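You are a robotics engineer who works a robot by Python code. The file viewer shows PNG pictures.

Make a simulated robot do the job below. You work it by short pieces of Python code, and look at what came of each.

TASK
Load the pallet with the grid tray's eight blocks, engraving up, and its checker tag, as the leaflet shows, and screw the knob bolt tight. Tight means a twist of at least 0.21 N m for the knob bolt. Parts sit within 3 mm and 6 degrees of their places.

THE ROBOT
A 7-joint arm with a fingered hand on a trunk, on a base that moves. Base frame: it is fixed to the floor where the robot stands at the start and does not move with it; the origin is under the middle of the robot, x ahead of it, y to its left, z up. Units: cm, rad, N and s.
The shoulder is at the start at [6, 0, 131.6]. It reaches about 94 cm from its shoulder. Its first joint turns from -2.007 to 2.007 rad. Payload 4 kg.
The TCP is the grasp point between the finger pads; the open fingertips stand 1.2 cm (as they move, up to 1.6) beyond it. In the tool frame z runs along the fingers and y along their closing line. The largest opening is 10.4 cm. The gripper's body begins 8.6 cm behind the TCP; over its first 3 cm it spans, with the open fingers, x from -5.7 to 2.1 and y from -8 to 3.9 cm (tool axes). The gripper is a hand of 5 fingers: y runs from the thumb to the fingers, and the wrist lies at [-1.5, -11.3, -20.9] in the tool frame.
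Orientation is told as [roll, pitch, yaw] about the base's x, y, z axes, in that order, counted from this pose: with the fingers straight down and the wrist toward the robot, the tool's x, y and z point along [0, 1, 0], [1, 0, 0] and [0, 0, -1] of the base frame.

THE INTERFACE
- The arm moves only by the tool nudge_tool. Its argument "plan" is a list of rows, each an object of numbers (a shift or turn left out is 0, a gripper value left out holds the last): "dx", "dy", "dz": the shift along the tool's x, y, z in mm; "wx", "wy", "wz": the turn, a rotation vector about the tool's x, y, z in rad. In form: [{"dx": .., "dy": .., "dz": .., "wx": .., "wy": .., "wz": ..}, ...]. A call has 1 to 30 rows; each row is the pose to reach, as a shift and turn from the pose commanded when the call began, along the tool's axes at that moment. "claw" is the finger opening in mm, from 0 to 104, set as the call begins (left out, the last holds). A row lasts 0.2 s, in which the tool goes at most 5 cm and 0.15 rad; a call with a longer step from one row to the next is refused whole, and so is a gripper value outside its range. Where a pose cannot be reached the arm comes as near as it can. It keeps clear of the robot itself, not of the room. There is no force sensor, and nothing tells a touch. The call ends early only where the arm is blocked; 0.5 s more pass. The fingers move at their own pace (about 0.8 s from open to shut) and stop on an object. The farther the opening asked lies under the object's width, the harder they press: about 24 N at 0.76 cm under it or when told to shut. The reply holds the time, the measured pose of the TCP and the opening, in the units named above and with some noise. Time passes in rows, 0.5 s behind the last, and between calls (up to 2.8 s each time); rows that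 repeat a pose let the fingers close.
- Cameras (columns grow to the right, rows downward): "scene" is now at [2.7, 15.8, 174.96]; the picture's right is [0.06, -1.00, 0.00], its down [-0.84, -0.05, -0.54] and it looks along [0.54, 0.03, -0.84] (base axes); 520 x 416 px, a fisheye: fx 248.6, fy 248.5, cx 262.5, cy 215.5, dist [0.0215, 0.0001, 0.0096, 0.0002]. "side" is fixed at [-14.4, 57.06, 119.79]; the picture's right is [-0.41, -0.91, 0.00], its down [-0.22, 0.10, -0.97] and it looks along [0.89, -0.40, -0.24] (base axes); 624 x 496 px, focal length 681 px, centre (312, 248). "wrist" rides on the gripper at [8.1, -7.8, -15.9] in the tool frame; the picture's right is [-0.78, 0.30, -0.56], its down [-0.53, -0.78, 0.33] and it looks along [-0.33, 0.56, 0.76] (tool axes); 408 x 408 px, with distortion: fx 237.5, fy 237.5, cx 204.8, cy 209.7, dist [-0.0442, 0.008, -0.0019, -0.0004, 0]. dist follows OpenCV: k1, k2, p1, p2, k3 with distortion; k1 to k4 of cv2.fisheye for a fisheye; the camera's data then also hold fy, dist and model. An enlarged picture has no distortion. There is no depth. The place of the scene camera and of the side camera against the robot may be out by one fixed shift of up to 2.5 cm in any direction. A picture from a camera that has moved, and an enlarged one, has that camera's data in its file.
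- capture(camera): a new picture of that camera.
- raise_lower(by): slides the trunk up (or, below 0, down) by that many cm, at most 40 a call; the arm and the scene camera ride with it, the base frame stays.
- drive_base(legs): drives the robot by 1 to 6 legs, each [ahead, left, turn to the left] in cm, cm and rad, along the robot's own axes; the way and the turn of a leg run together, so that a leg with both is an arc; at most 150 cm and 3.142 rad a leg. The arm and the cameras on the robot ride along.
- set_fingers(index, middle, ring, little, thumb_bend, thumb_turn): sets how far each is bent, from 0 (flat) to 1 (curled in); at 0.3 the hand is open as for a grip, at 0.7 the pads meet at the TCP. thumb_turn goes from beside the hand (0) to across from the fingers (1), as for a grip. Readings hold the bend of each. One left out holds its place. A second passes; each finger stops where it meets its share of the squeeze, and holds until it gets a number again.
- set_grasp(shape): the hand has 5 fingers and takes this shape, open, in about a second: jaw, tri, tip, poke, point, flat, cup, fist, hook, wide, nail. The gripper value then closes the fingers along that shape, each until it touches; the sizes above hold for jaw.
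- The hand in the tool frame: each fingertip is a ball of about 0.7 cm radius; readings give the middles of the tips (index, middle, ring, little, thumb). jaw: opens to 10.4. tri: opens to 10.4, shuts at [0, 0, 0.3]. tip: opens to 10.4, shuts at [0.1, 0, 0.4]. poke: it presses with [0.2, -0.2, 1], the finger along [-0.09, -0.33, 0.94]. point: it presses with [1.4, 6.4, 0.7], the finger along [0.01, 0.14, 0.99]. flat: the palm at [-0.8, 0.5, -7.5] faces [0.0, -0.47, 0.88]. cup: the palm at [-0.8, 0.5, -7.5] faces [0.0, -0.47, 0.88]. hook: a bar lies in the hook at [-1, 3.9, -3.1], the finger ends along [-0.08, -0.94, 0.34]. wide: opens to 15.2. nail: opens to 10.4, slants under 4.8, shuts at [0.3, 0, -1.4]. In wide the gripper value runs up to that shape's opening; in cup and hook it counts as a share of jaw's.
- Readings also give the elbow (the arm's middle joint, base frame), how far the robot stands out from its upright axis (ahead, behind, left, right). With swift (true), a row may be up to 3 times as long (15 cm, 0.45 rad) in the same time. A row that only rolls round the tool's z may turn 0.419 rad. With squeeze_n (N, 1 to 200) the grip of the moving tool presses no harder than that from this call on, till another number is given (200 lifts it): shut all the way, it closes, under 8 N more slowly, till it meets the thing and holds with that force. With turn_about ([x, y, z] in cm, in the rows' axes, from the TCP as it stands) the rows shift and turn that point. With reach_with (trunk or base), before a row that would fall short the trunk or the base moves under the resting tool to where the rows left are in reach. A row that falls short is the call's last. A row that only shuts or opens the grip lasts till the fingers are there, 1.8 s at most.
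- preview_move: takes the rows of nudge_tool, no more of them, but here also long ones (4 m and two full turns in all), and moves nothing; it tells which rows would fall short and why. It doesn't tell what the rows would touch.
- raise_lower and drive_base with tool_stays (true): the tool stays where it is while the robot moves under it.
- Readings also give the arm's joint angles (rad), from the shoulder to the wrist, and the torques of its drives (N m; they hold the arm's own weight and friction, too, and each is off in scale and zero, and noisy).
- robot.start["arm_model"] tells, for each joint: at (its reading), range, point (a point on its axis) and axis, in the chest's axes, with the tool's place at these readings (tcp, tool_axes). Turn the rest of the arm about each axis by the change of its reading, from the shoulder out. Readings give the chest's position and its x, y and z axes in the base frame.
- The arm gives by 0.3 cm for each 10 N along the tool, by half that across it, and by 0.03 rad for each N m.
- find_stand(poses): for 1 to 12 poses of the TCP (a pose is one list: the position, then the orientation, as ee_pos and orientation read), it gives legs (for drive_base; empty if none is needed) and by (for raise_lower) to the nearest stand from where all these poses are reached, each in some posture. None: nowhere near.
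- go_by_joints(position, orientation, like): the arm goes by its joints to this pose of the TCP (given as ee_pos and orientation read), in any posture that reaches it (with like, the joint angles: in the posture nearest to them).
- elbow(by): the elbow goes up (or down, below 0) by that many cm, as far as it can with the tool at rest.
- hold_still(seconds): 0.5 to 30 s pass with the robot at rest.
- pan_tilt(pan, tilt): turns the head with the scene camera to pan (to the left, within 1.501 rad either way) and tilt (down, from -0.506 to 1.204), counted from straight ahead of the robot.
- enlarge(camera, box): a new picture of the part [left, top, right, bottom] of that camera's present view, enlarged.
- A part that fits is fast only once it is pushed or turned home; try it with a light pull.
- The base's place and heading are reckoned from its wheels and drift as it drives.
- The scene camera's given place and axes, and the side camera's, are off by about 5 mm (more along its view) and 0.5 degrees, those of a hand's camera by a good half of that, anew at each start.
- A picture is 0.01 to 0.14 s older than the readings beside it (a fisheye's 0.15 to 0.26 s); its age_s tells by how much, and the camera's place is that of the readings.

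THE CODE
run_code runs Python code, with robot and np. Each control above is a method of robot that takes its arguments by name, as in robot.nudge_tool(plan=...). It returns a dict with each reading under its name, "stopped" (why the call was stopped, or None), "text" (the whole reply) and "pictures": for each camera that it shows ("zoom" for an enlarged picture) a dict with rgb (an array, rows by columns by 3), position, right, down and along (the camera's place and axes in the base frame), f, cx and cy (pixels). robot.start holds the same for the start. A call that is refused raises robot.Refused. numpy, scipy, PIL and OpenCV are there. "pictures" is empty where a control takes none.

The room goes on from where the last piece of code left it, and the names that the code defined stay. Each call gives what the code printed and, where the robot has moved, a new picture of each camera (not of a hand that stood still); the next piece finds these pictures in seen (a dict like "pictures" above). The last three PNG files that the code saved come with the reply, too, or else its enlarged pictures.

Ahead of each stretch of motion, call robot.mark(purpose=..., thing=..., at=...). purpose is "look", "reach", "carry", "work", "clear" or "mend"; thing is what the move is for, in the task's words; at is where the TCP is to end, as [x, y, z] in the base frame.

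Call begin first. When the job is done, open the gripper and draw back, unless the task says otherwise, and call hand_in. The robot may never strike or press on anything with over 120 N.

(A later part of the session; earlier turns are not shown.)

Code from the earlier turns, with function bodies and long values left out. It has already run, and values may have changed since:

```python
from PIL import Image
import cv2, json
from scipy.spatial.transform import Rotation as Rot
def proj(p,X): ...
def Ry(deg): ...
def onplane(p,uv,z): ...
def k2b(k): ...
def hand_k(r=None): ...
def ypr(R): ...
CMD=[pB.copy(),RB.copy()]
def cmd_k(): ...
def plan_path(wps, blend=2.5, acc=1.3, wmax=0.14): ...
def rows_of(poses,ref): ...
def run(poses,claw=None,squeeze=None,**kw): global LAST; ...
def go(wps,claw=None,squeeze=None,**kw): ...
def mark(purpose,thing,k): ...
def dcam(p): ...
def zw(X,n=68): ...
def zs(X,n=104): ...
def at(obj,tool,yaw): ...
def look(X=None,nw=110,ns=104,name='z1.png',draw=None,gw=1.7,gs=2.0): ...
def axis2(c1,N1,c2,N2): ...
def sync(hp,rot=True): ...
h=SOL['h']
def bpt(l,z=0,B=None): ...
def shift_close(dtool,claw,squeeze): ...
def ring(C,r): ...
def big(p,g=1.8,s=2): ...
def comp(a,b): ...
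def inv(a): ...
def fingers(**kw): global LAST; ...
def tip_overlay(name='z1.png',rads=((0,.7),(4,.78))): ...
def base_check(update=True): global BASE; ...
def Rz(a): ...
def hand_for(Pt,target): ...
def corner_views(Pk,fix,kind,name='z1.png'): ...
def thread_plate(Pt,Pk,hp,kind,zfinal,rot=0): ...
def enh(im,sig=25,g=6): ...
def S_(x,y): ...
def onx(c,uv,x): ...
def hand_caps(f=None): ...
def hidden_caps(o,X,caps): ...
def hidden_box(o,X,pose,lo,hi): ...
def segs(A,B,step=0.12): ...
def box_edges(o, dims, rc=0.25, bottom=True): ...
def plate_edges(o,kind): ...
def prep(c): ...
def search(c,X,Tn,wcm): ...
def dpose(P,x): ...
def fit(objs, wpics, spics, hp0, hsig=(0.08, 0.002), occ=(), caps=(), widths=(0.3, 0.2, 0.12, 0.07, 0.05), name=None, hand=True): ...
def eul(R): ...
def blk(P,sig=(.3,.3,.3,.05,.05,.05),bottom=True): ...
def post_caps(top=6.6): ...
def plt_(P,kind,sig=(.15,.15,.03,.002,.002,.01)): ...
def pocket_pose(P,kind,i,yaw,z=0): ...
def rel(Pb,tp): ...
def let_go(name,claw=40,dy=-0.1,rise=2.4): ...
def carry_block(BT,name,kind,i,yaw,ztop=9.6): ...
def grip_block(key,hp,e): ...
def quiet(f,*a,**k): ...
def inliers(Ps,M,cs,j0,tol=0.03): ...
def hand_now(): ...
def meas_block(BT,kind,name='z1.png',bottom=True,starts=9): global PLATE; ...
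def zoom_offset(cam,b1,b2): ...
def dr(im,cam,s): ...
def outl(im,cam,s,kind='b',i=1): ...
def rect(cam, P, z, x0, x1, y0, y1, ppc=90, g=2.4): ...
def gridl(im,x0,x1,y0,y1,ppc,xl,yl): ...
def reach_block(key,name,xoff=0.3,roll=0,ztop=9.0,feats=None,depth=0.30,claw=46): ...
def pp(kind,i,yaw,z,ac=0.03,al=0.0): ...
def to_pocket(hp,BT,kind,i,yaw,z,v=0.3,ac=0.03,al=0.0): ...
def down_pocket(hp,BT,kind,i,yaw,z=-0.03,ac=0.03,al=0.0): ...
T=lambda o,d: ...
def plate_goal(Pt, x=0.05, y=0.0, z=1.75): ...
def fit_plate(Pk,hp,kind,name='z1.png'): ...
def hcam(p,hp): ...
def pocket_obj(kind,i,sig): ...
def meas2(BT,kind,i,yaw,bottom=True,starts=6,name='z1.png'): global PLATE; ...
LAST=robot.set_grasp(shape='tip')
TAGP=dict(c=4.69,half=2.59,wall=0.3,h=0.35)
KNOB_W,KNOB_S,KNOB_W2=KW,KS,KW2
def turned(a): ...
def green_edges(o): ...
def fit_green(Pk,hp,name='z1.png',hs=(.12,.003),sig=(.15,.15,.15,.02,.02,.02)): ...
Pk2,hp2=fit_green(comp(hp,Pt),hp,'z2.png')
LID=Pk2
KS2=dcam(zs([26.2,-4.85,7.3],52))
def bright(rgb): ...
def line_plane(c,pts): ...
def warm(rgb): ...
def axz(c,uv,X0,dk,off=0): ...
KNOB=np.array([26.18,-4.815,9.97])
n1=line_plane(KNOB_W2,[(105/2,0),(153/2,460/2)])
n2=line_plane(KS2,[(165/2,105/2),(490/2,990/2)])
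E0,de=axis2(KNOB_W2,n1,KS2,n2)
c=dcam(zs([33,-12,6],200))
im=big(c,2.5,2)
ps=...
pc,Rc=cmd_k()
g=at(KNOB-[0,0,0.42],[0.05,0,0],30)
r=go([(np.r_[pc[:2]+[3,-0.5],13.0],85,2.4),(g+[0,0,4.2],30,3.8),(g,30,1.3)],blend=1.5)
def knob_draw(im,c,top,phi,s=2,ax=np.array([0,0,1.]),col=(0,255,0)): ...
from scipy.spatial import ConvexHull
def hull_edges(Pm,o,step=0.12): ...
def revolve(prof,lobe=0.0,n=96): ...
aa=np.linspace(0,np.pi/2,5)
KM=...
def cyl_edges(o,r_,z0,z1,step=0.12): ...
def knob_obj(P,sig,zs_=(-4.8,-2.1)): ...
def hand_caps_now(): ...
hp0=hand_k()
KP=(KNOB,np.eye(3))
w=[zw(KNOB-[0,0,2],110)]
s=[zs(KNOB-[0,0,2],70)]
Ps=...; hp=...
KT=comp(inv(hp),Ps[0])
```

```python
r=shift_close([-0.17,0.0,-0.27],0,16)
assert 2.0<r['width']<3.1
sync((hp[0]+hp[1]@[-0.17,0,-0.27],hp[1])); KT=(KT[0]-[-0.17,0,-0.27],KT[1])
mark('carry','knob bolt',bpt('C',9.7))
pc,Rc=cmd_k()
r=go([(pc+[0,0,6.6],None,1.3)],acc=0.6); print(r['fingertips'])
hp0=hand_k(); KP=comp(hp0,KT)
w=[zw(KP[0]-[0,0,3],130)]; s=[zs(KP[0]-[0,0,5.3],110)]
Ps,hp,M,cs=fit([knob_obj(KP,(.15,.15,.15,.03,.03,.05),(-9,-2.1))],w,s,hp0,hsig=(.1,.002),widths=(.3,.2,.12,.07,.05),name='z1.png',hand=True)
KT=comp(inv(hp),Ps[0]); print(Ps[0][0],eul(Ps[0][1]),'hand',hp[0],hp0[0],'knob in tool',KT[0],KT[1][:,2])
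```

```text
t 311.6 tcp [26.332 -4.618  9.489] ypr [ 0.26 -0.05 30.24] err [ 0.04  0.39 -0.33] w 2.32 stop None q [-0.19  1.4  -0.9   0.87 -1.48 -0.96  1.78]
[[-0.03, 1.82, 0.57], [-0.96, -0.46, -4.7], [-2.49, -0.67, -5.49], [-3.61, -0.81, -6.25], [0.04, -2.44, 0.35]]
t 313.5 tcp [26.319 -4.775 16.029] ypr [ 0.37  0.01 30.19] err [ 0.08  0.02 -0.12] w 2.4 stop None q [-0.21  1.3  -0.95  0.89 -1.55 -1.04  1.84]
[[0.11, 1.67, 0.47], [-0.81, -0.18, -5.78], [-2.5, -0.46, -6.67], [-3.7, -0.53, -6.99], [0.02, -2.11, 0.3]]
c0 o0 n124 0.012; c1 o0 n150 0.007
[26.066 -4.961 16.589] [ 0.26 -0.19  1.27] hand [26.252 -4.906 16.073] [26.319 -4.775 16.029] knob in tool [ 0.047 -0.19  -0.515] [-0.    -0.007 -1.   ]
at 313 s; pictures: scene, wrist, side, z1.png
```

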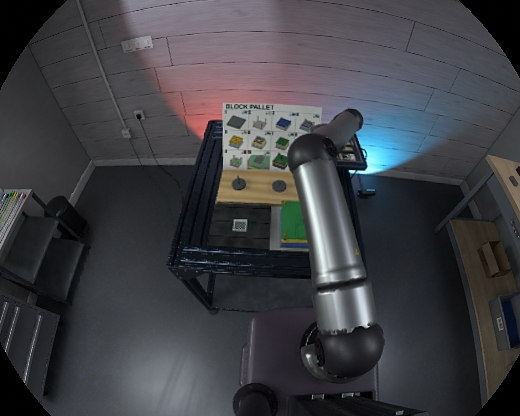

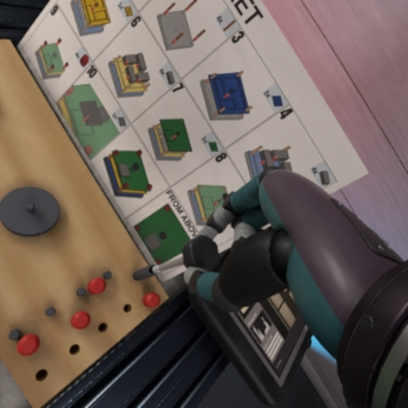

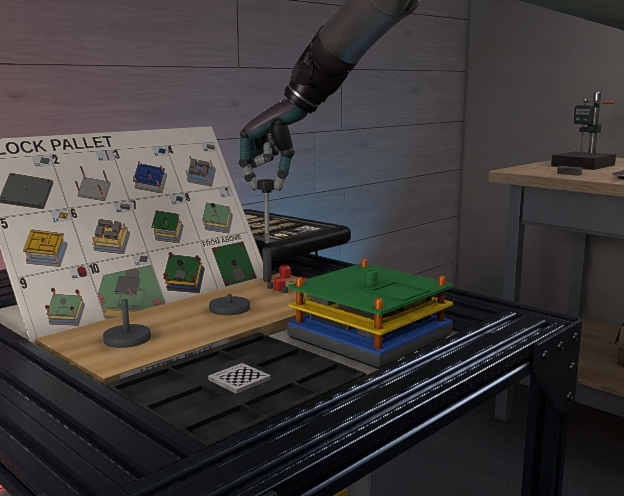

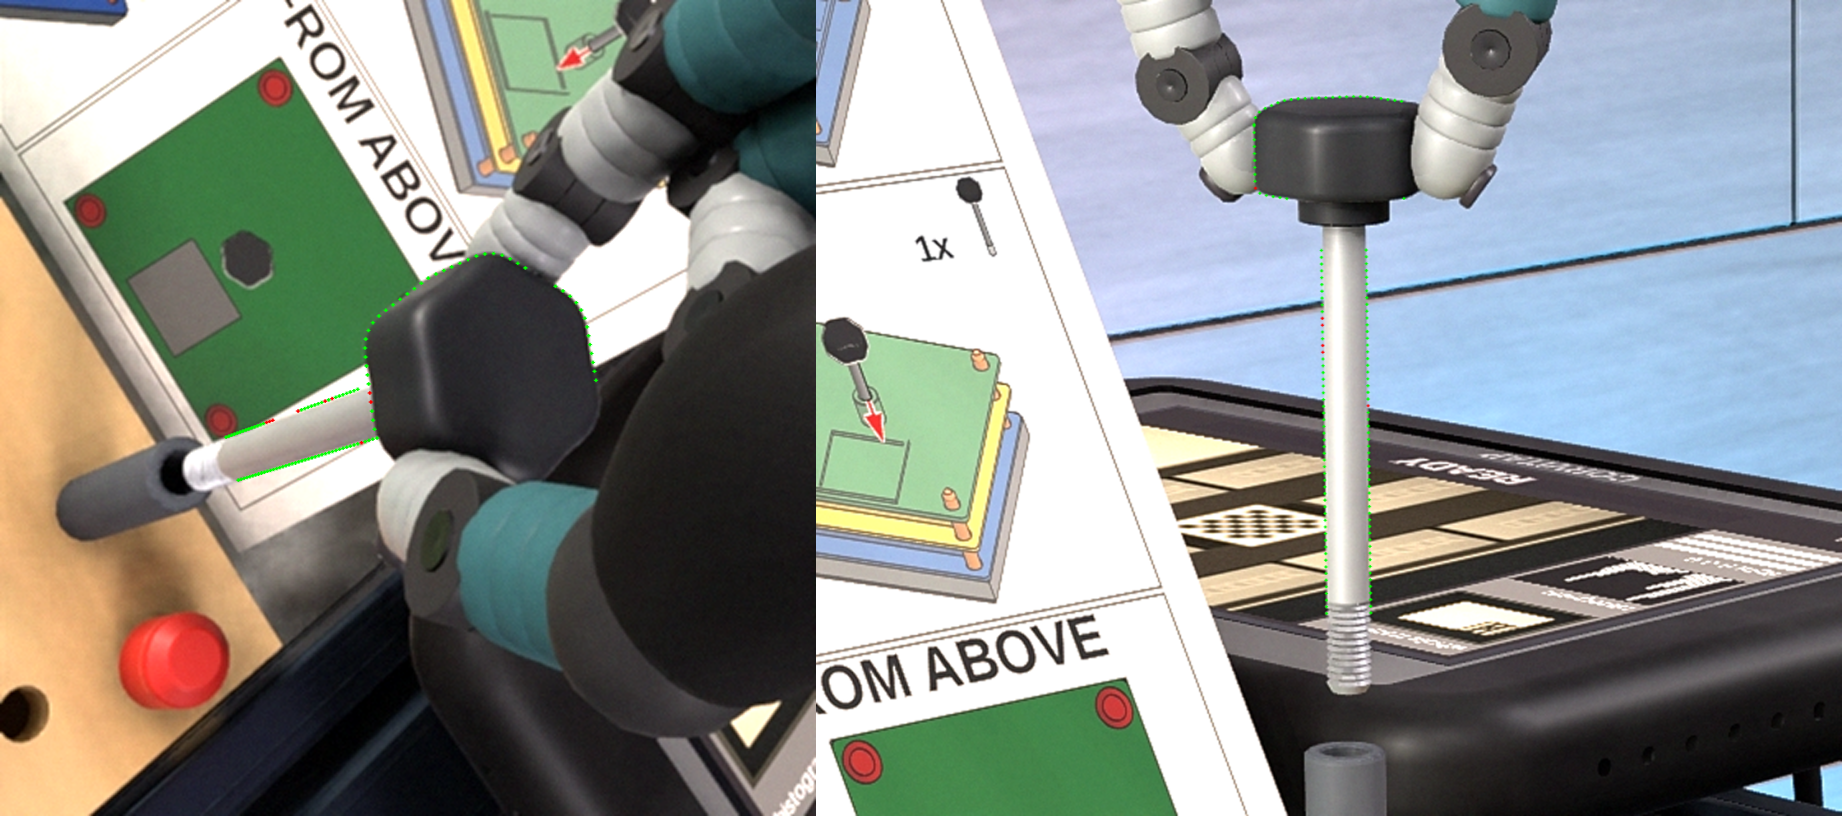

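```python
KP=Ps[0]; tipz=axz(cs[1],((1350-816)/1.6442,690/1.6452),KP[0],KP[1][:,2]); KL=KP[0][2]-tipz[2]; print('tip',tipz,'length',KL)
c=dcam(zs(tipz+[0,0,0.8],40)); Image.fromarray(big(c,2.5,1)).save('z3.png')
BORE=LID[0]+[0,0,1.95]; print(BORE)
def hand_for_knob(KT,tip,yaw):
    # knob upright with its tip at 'tip', hand at about this yaw
    R=Ry(yaw); a=R@KT[1][:,2]; Q=Rot.from_rotvec(np.cross(a,[0,0,1.])).as_matrix(); R=Q@R
    return np.asarray(tip)+[0,0,KL]-R@KT[0],R
p,R=hand_for_knob(KT,BORE+[0,0,0.6],90); pc,Rc=cmd_k(); print(p)
wps=[(pc+[-3,0.5,2.6],35,1.6),(p+[0,0,0.9],R,3.0),(p,R,0.6)]
ps=plan_path(wps,acc=0.6,blend=1.2); t=robot.preview_move(plan=rows_of(ps,CMD))['text']; print(len(ps),t); assert 'every row is in reach' in t
r=run(ps); print(r['fingertips'])
def lid_obj(sig=(.03,.03,.01,.001,.001,.003)):
    def ed(o):
        X,Tn=green_edges(o); k=~((abs(X[:,2])>0.1)|(np.hypot(abs(X[:,0])-h,abs(X[:,1])-h)<0.7)); X,Tn=X[k],Tn[k]
        c,a,z=TAGP['c'],TAGP['half'],TAGP['h']; E=[(X,Tn)]
        for s in(1,-1): E+=[segs((c+s*a,-a+.15,z),(c+s*a,a-.15,z),.2),segs((c-a+.15,s*a,z),(c+a-.15,s*a,z),.2)]
        return np.vstack([e[0] for e in E]),np.vstack([e[1] for e in E])
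    return dict(pose=LID,sig=np.array(sig,float),edges=ed,self=[(np.array([0,0,.6]),np.array([0,0,1.0]),.93)],wide=0.8)
TAGP['h']=0.29
hp0=hand_k(); KP=comp(hp0,KT)
w=[zw(KP[0]-[0,0,5],130),zw(LID[0]+[-2,0,0],230)]; s=[zs(KP[0]-[0,0,6.3],120),zs(LID[0],180)]
Ps,hp,M,cs=fit([knob_obj(KP,(.15,.15,.15,.03,.03,.05),(-9,-2.1)),lid_obj()],w,s,hp0,hsig=(.12,.003),widths=(.3,.2,.12,.07,.05),name='z2.png',hand=True,caps=post_caps())
KP=Ps[0]; KT=comp(inv(hp),KP); print('tip-bore',KP[0]-KL*KP[1][:,2]-(Ps[1][0]+[0,0,1.95]),eul(KP[1]),'lid',Ps[1][0],'hand-cmd',hp[0]-cmd_k()[0],'knob in tool',KT[0],KT[1][:,2])
look(BORE+[0,0,0.3],68,40,gw=2.5,gs=2.5)
```

```text
tip [26.099 -4.914  6.194] length 10.39480633471857
[-0.065 -0.215  7.384]
[-0.018 -0.029 17.862]
15 every row is in reach
fingertips at the last pose, as now bent (base frame): [[62.7, 15.0, 104.2], [64.2, 13.7, 110.4], [65.8, 14.1, 111.2], [67.0, 14.5, 111.6], [64.1, 11.6, 104.3]]
t 316.9 tcp [ 0.081  0.062 18.051] ypr [ 0.54  0.38 89.89] err [0.1  0.09 0.19] w 2.41 stop None q [-0.45  0.96 -0.94  1.64 -1.83 -1.52  0.66]
[[0.11, 1.67, 0.47], [-0.81, -0.18, -5.78], [-2.5, -0.46, -6.67], [-3.7, -0.53, -6.99], [0.18, -2.11, 0.31]]
c0 o0 n125 0.010; c0 o1 n105 0.009; c1 o0 n127 0.026; c1 o1 n289 0.018; c2 o0 n55 0.025; c2 o1 n83 0.001; c3 o0 n37 0.036; c3 o1 n290 0.009
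tip-bore [0.249 0.225 0.627] [ 0.01 -1.57 59.96] lid [-0.067 -0.22   5.442] hand-cmd [ 0.129 -0.073  0.189] knob in tool [ 0.073 -0.145 -0.356] [ 0.021 -0.035 -0.999]
at 317 s; pictures: scene, wrist, side, z3.png, z1.png
```

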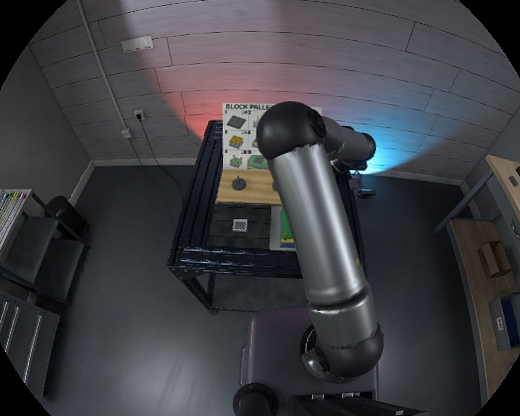

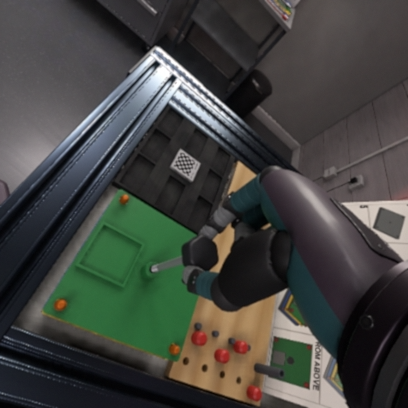

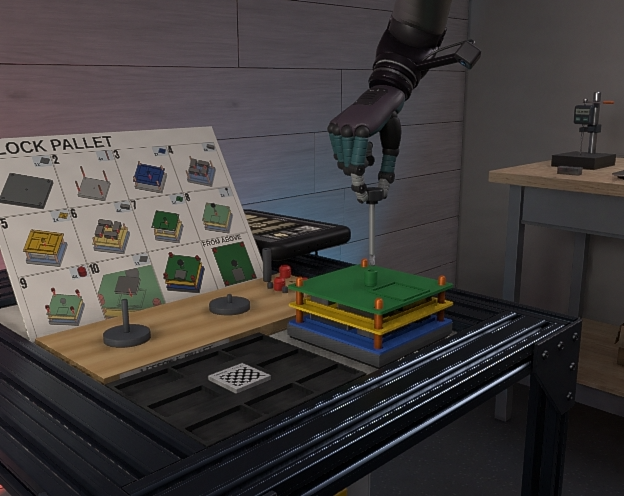

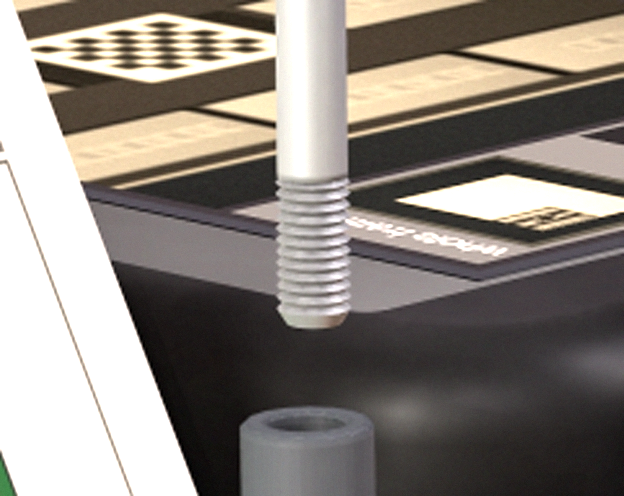

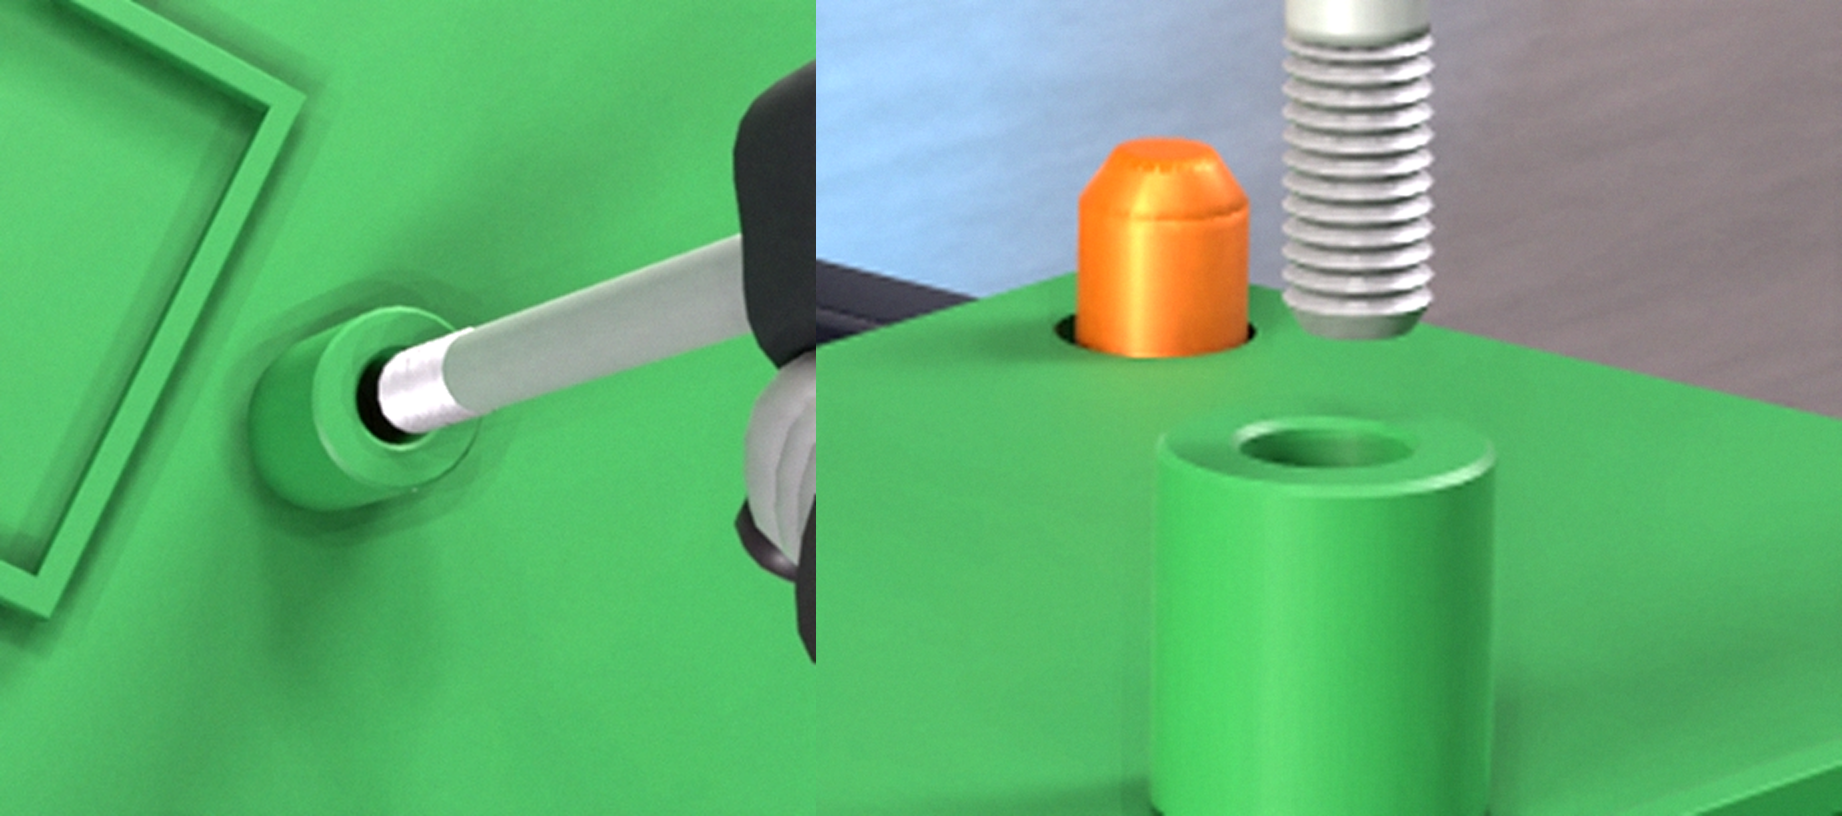

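```python
def meas_knob(KT,zs_=(-8.6,-2.1),starts=8,name='z1.png',hs=(.1,.003)):
    hp0=hand_k(); rng=np.random.default_rng(0)
    wl=zw(LID[0]+[-2,0,0],260); sl=zs(LID[0],180); best=None
    def lo(sig):
        o=lid_obj(sig); e0=o['edges']
        def ed(o_):
            X,Tn=e0(o_); rg=np.array(ring([0,0,1.95],.89)); return np.vstack([X,rg]),np.vstack([Tn,np.cross([0,0,1],np.array(ring([0,0,0],1)))])
        o['edges']=ed; return o
    KP=comp(hp0,KT); kc=[(KP[0]-KP[1][:,2]*0.75,KP[0]-KP[1][:,2]*0.8,1.75),(KP[0],KP[0]-KP[1][:,2]*KL,0.6)]
    for k in range(4):
        h0=hp0 if k==0 else dpose(hp0,np.r_[rng.normal(0,.1,3),0,0,0])
        Ps,hp1,M,cs=quiet(fit,[lo((.03,.03,.01,.001,.001,.003))],[wl],[sl],h0,hsig=hs,caps=post_caps()+kc,widths=(.3,.2,.12,.08))
        sc=inliers(Ps,M,cs,0)
        if best is None or sc>best[0]: best=(sc,hp1,Ps[0])
    _,hp1,L1=best; KP=comp(hp1,KT); zc=(zs_[0]*0.5 if zs_ else -1.0)
    w=[zw(KP[0]+[0,0,zc],110)]; s=[zs(KP[0]+[0,0,zc],max(50,int(-zc*24)))]; res=[]
    for k in range(starts):
        P0=KP if k==0 else dpose(KP,np.r_[rng.normal(0,.1,3),rng.normal(0,.015,3)])
        Ps,_,M,cs=quiet(fit,[knob_obj(P0,(.15,.15,.15,.03,.03,.08),zs_)],w,s,hp1,hsig=(.005,.0002),widths=(.25,.15,.09,.06,.05),hand=True)
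        res.append((inliers(Ps,M,cs,0),Ps[0]))
    res.sort(key=lambda t:-t[0]); print([int(t[0]) for t in res])
    Ps,_,M,cs=fit([knob_obj(res[0][1],(.05,.05,.05,.01,.01,.03),zs_)],w,s,hp1,hsig=(.005,.0002),widths=(.07,.05),hand=True,name=name)
    KP=Ps[0]; KT=comp(inv(hp1),KP); bore=L1[0]+[0,0,1.95]; ax=KP[1][:,2]
    print('top',KP[0],'tip-bore',KP[0]-KL*ax-bore,'axis at bore',(KP[0]+ax*(bore[2]-KP[0][2])/ax[2]-bore)[:2],'tilt',np.degrees(ax[:2]).round(2),'yaw',eul(KP[1])[2])
    print('lid',L1[0],eul(L1[1])[2],'hand-cmd',hp1[0]-cmd_k()[0],'knob in tool',KT[0],KT[1][:,2])
    return KP,hp1,KT,L1
KT0=(np.array([0.05,-0.19,-0.5]),(hand_k()[1].T@Rz(np.radians(60))))
KP,hp,KT,L1=meas_knob(KT0)
```

```text
[214, 214, 214, 213, 213, 213, 213, 135]
c0 o0 n126 0.000; c1 o0 n135 0.012
top [ 0.021 -0.26  18.493] tip-bore [-0.12  -0.119  0.71 ] axis at bore [-0.134 -0.124] tilt [1.15 0.45] yaw 59.12
lid [-0.067 -0.222  5.441] -179.38 hand-cmd [ 0.128 -0.072  0.191] knob in tool [ 0.092 -0.163 -0.438] [-0.013 -0.003 -1.   ]
at 317 s; pictures: z1.png
```

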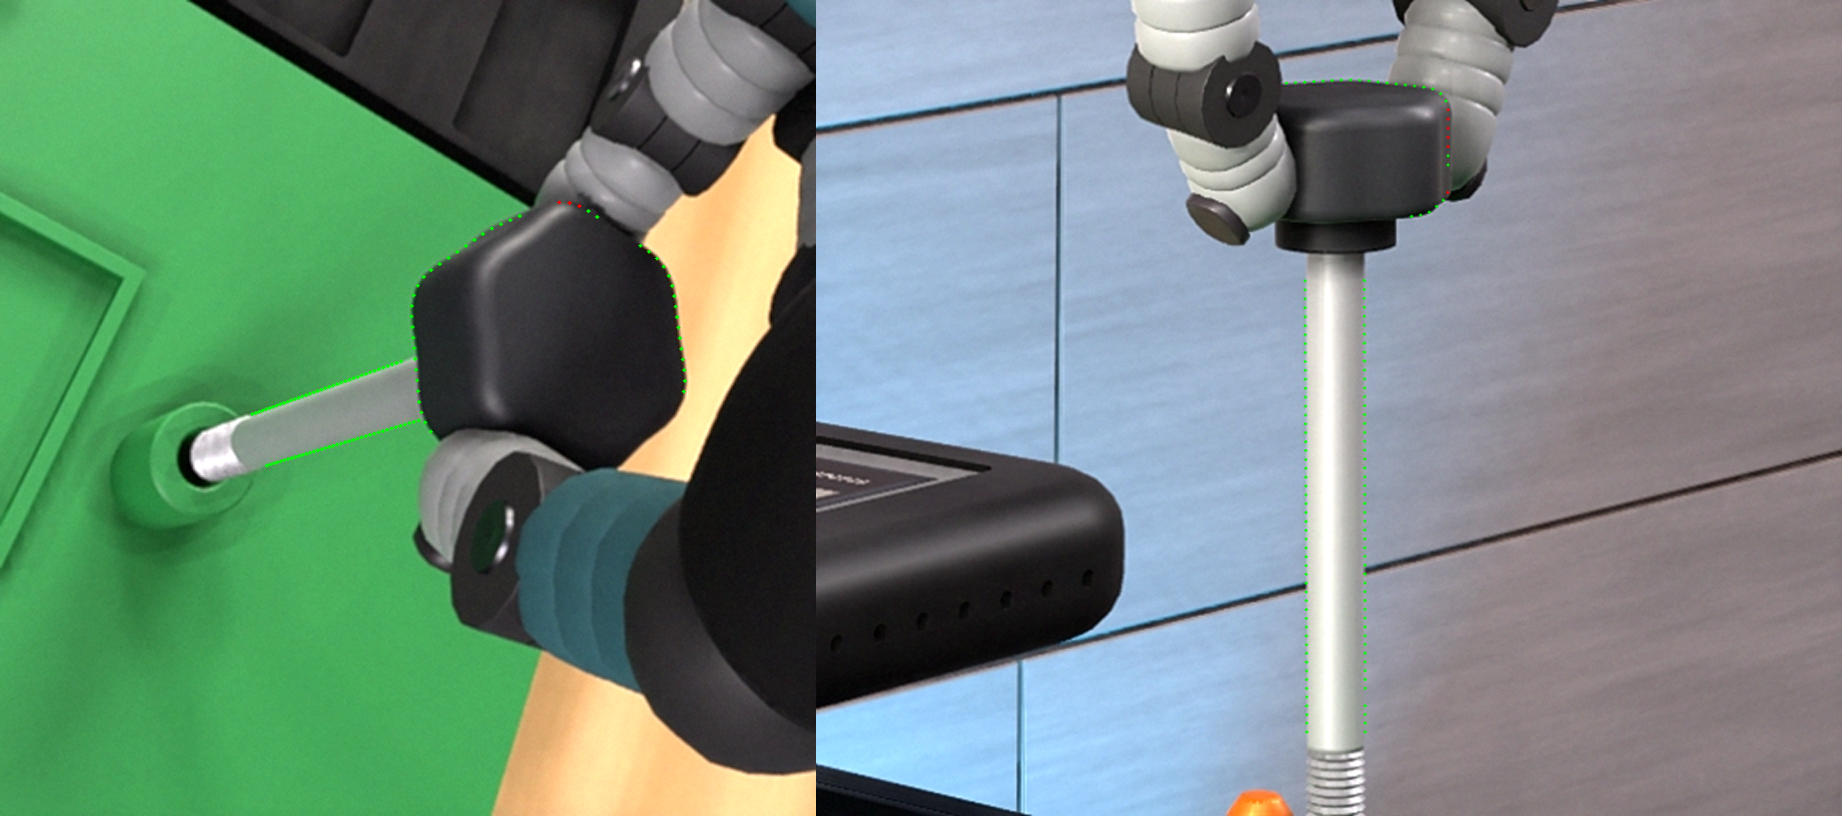

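```python
sync(hp); p,R=hand_for_knob(KT,L1[0]+[0,0,1.95+0.25],90); print(p-hp[0],ypr(R))
r=go([(p,R,0.3)])
KP,hp,KT,L1=meas_knob(KT,starts=4,name='z2.png')
look(BORE+[0,0,0.3],68,40,gw=2.5,gs=2.5)
```

```text
[-0.079  0.041 -0.454] [-0.516  0.095 90.   ]
t 317.6 tcp [-0.024  0.209 17.521] ypr [-0.66 -0.08 90.  ] err [-0.06  0.27 -0.08] w 2.4 stop None q [-0.45  0.96 -0.93  1.66 -1.81 -1.5   0.62]
[191, 191, 190, 188]
c0 o0 n124 0.005; c1 o0 n116 0.016
top [-0.125 -0.06  17.854] tip-bore [-0.005  0.144  0.069] axis at bore [-0.004  0.144] tilt [-0.29  0.1 ] yaw 59.28
lid [-0.068 -0.222  5.441] -179.35 hand-cmd [-0.035  0.196 -0.278] knob in tool [ 0.111 -0.197 -0.534] [-0.012 -0.002 -1.   ]
at 318 s; pictures: scene, wrist, side, z2.png, z1.png
```

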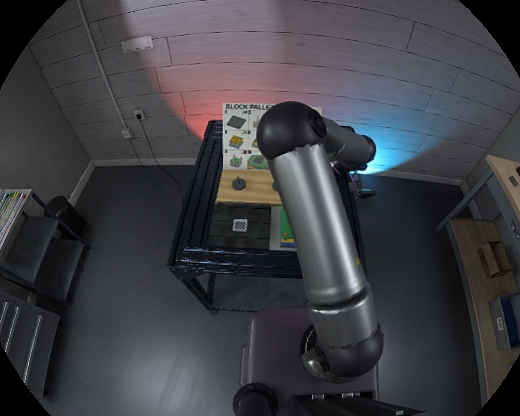

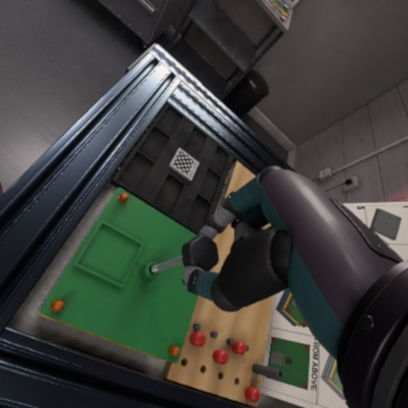

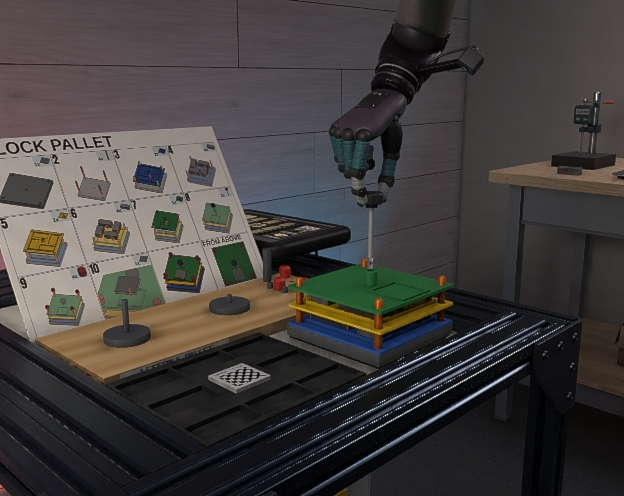

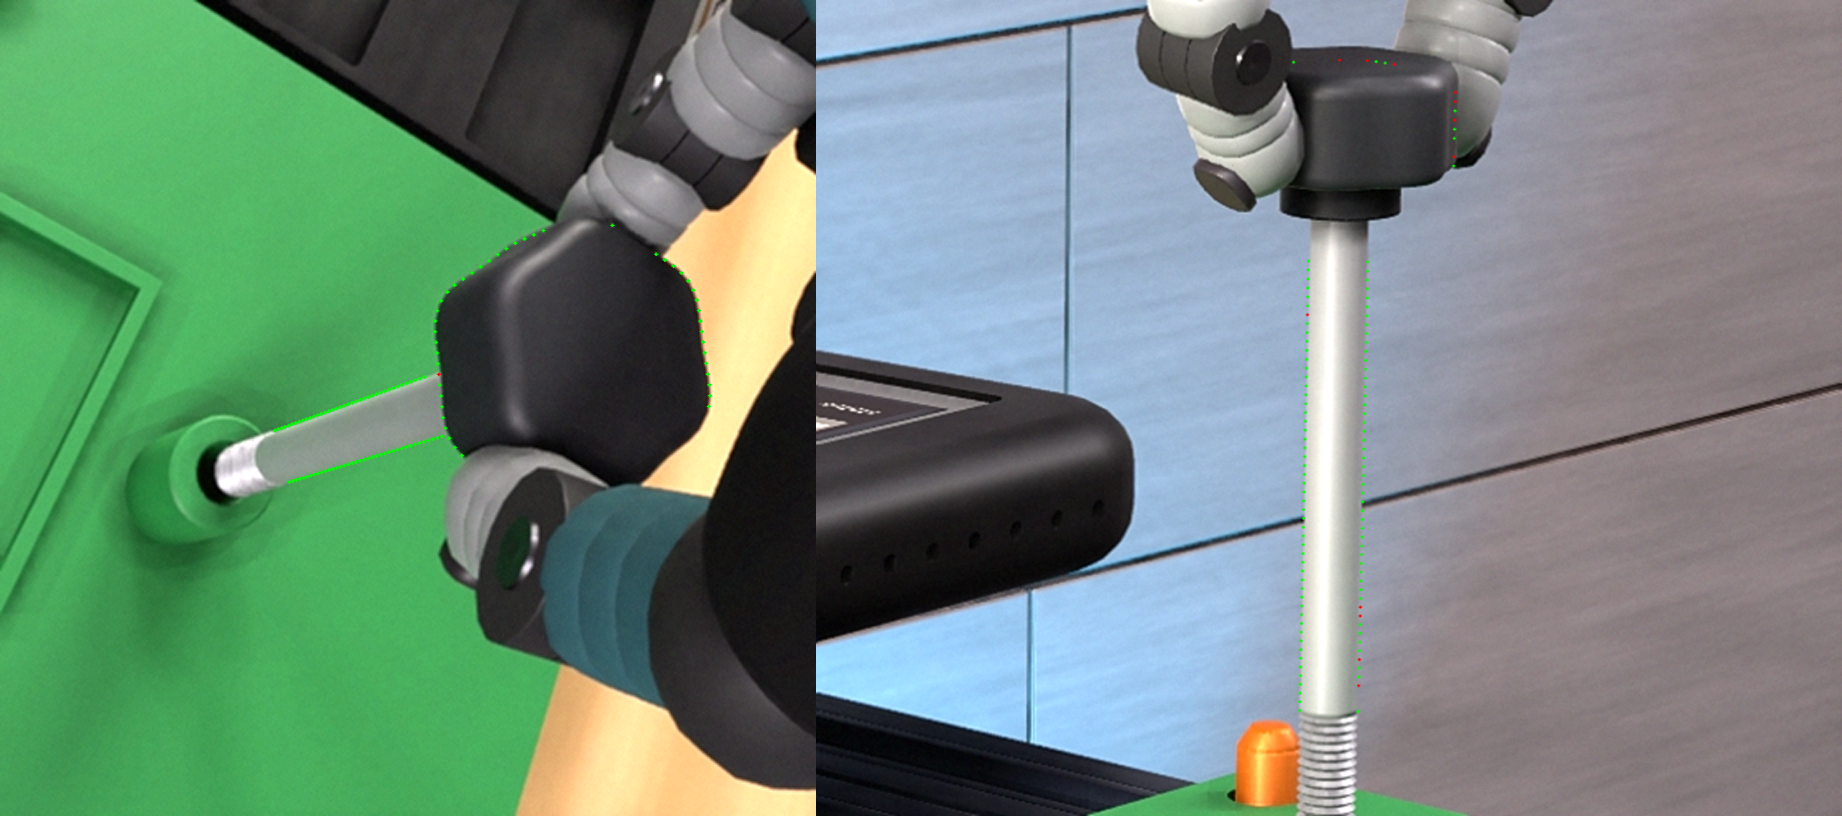

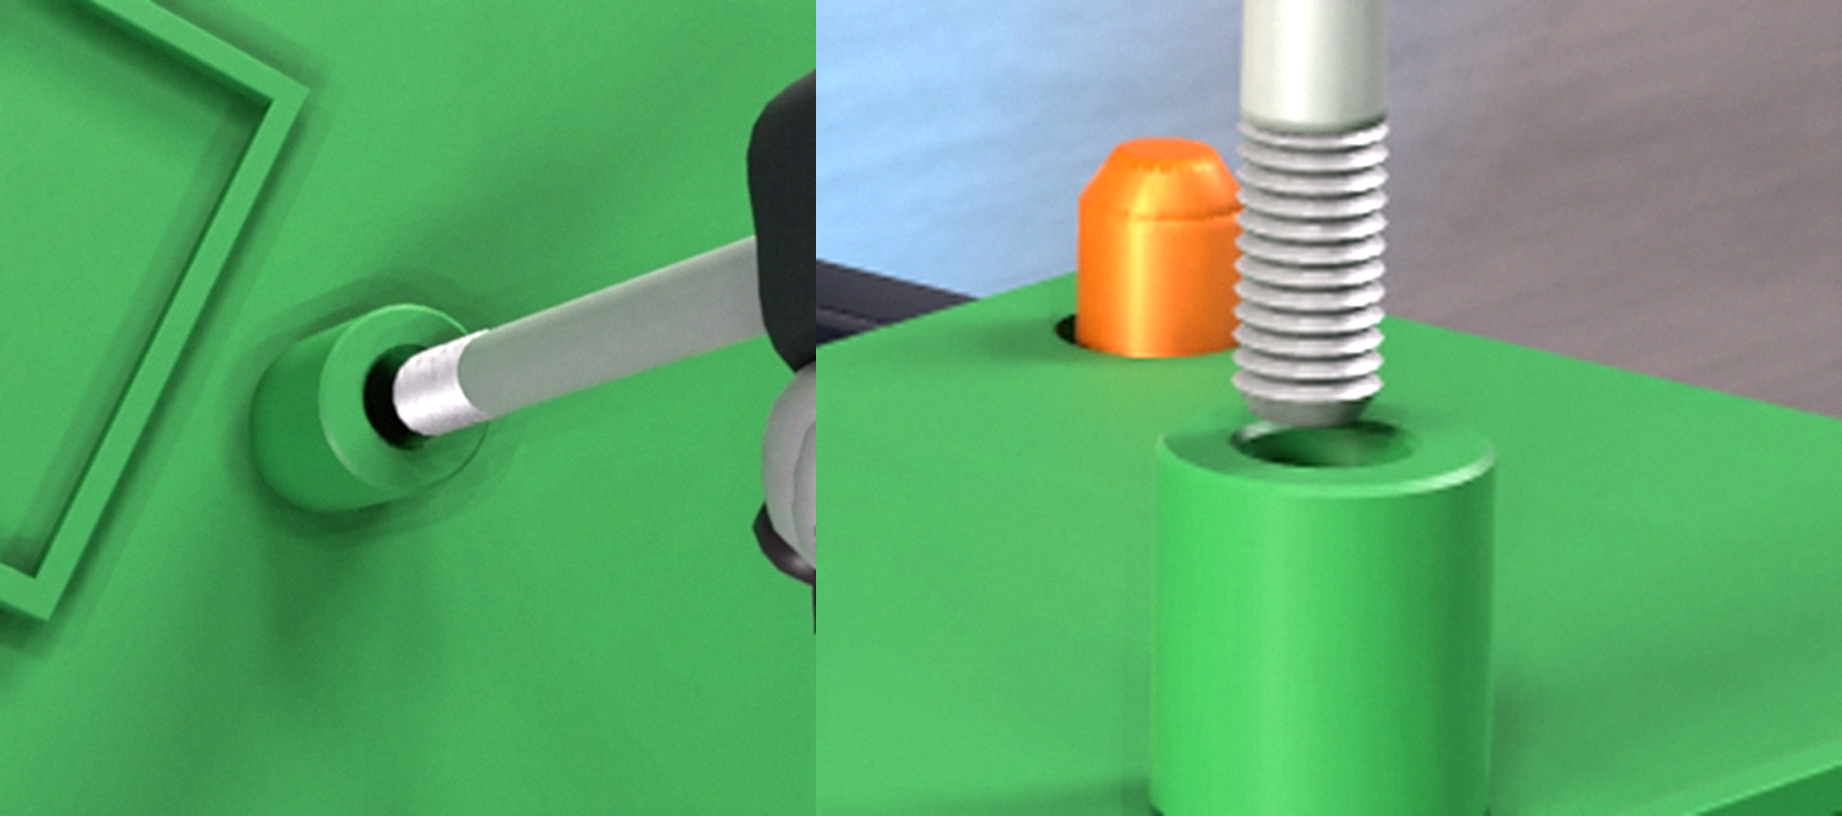

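```python
KT=(np.array([0.085,-0.18,-0.48]),KT[1])
pc,Rc=cmd_k(); d=np.array([-0.115,-0.03,0])
seq=[0.0,0.12,0.35,0.7,1.3,2.0,2.5,2.85,3.2]
r=run([(k2b(pc+d-[0,0,z]),CMD[1].copy()) for z in seq]); print(r['fingertips'])
KP,hp,KT1,L1=meas_knob(KT,zs_=(-7.0,-2.1),starts=4,name='z2.png')
look(BORE+[0,0,3.5],110,100,gw=2.5,gs=2.5)
```

```text
t 320.0 tcp [-0.151  0.075 14.411] ypr [-0.66  0.04 90.  ] err [-0.07  0.17  0.01] w 2.4 stop None q [-0.43  1.01 -0.89  1.66 -1.77 -1.46  0.57]
[[0.14, 1.71, 0.41], [-0.81, -0.18, -5.78], [-2.5, -0.46, -6.67], [-3.7, -0.53, -6.99], [0.04, -2.19, 0.29]]
[176, 176, 175, 122]
c0 o0 n101 0.001; c1 o0 n107 0.012
top [-0.271 -0.176 14.839] tip-bore [ 0.005 -0.053 -2.94 ] axis at bore [-0.055 -0.028] tilt [-1.18  0.49] yaw 60.29
lid [-0.063 -0.212  5.437] -179.3 hand-cmd [-0.131  0.039  0.032] knob in tool [ 0.05  -0.125 -0.408] [ 0.005  0.004 -1.   ]
at 320 s; pictures: scene, wrist, side, z2.png, z1.png
```

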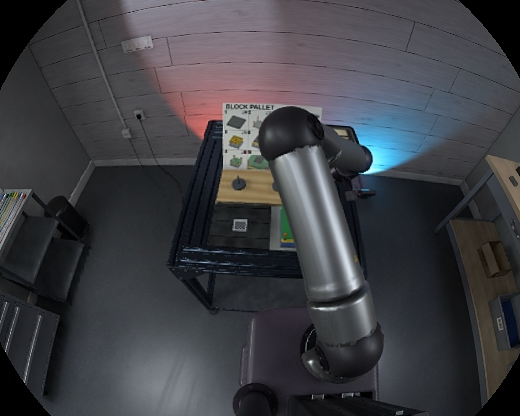

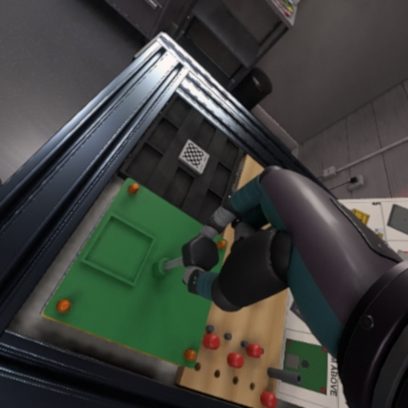

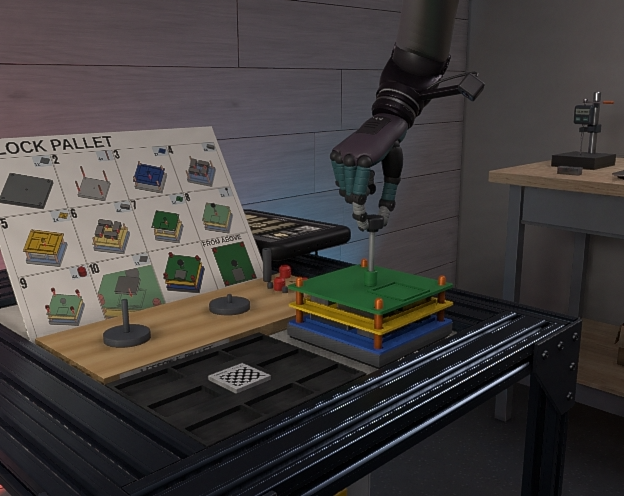

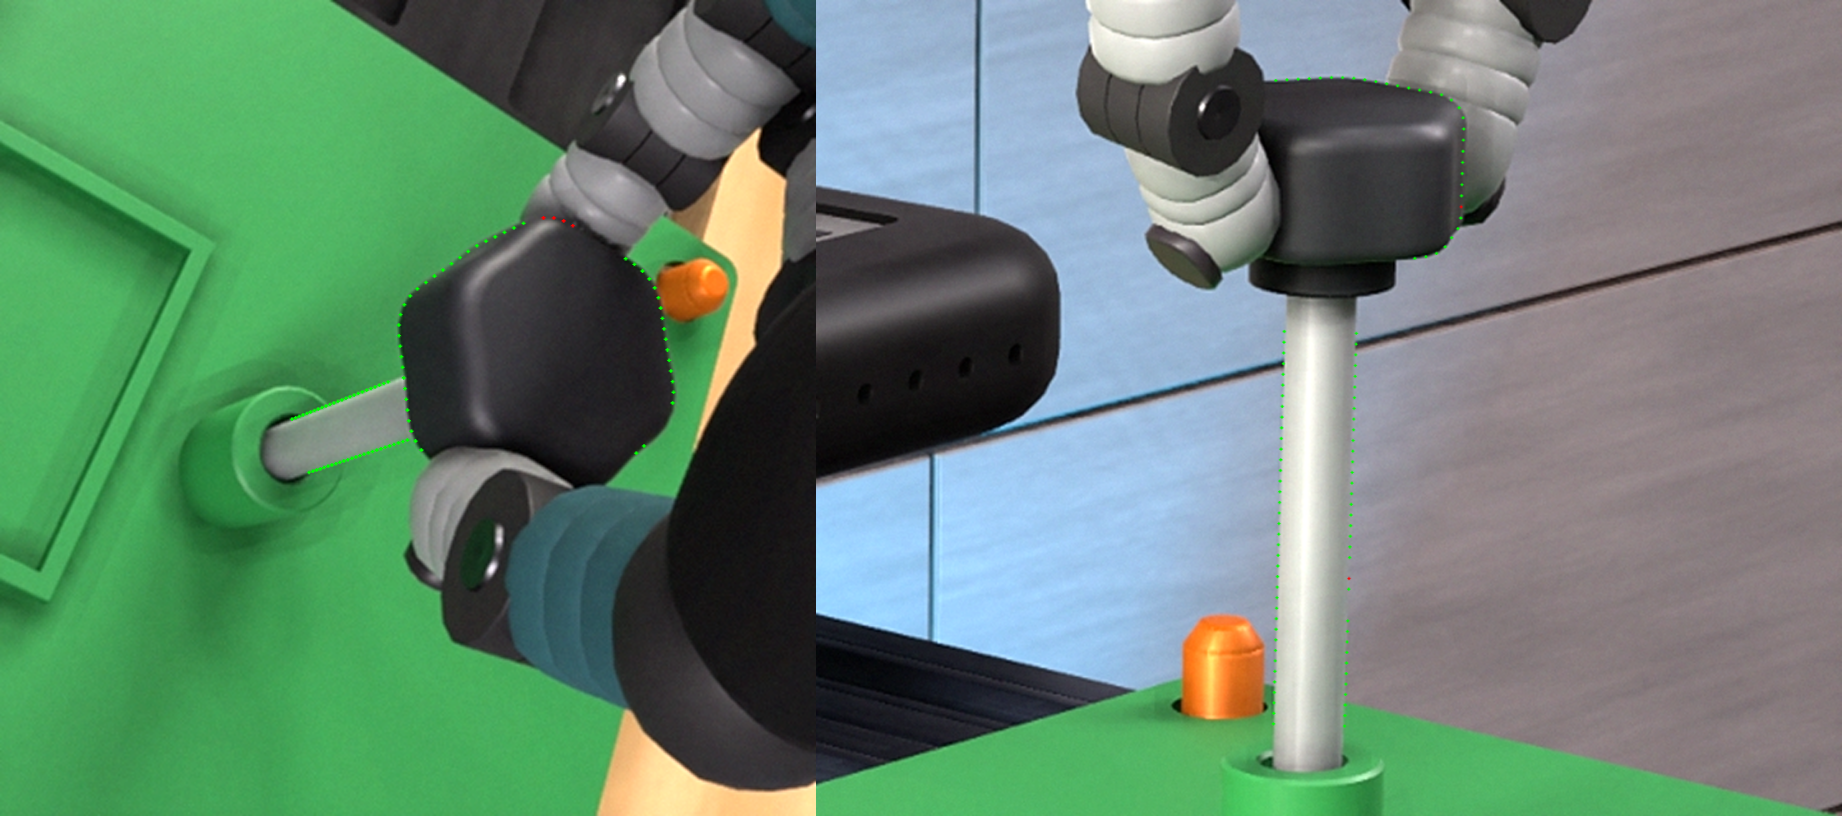

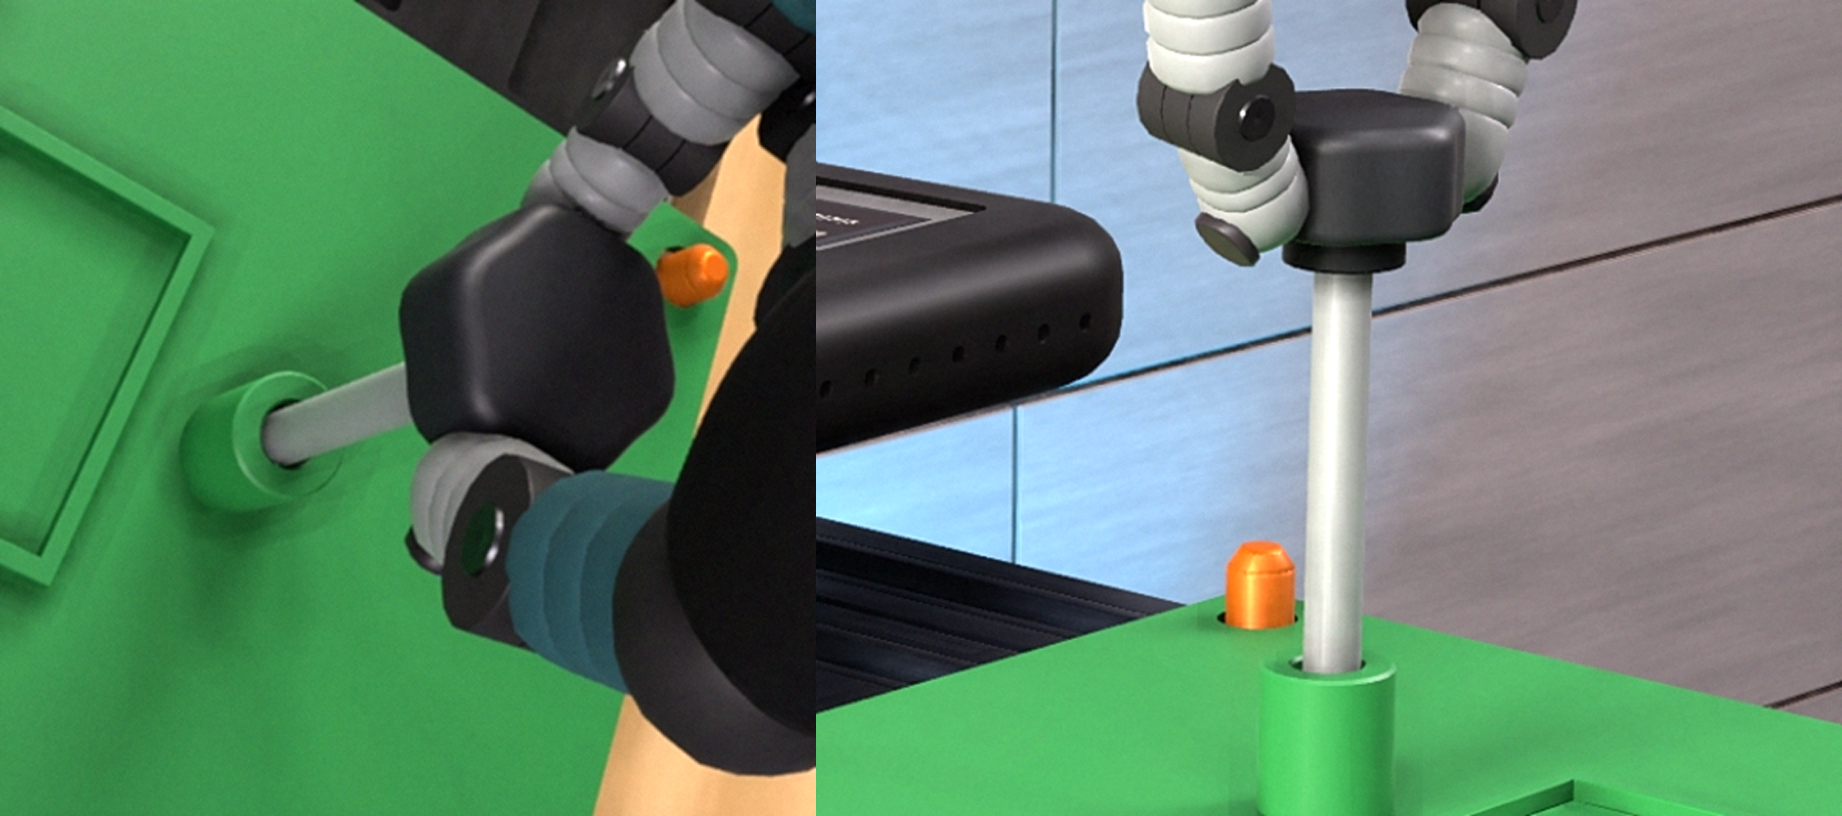

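```python
pc,Rc=cmd_k(); d=np.array([0.15,-0.02,0])
seq=[0.3,0.9,1.5,1.85,2.15,2.6,3.3,3.9,4.25]
r=run([(k2b(pc+d-[0,0,z]),CMD[1].copy()) for z in seq]); print(r['fingertips'])
KP,hp,KT1,L1=meas_knob(KT,zs_=(-2.9,-2.1),starts=4,name='z2.png')
look(BORE+[0,0,1.5],90,60,gw=2.5,gs=2.5)
```

```text
t 322.1 tcp [-0.051 -0.079 10.141] ypr [-0.66 -0.08 90.  ] err [-0.12  0.03 -0.01] w 2.34 stop None q [-0.4   1.1  -0.85  1.64 -1.7  -1.44  0.52]
[[0.14, 1.71, 0.41], [-0.81, -0.18, -5.78], [-2.5, -0.46, -6.67], [-3.7, -0.53, -6.99], [0.13, -2.23, 0.18]]
[78, 78, 78, 75]
c0 o0 n47 0.007; c1 o0 n42 0.006
top [-0.057 -0.339 10.594] tip-bore [ 0.003  0.078 -7.19 ] axis at bore [-0.004 -0.056] tilt [-0.06 -1.07] yaw 61.25
lid [-0.05  -0.224  5.441] -179.3 hand-cmd [-0.102 -0.074  0.007] knob in tool [ 0.016 -0.154 -0.438] [-0.013 -0.02  -1.   ]
at 322 s; pictures: scene, wrist, side, z2.png, z1.png
```

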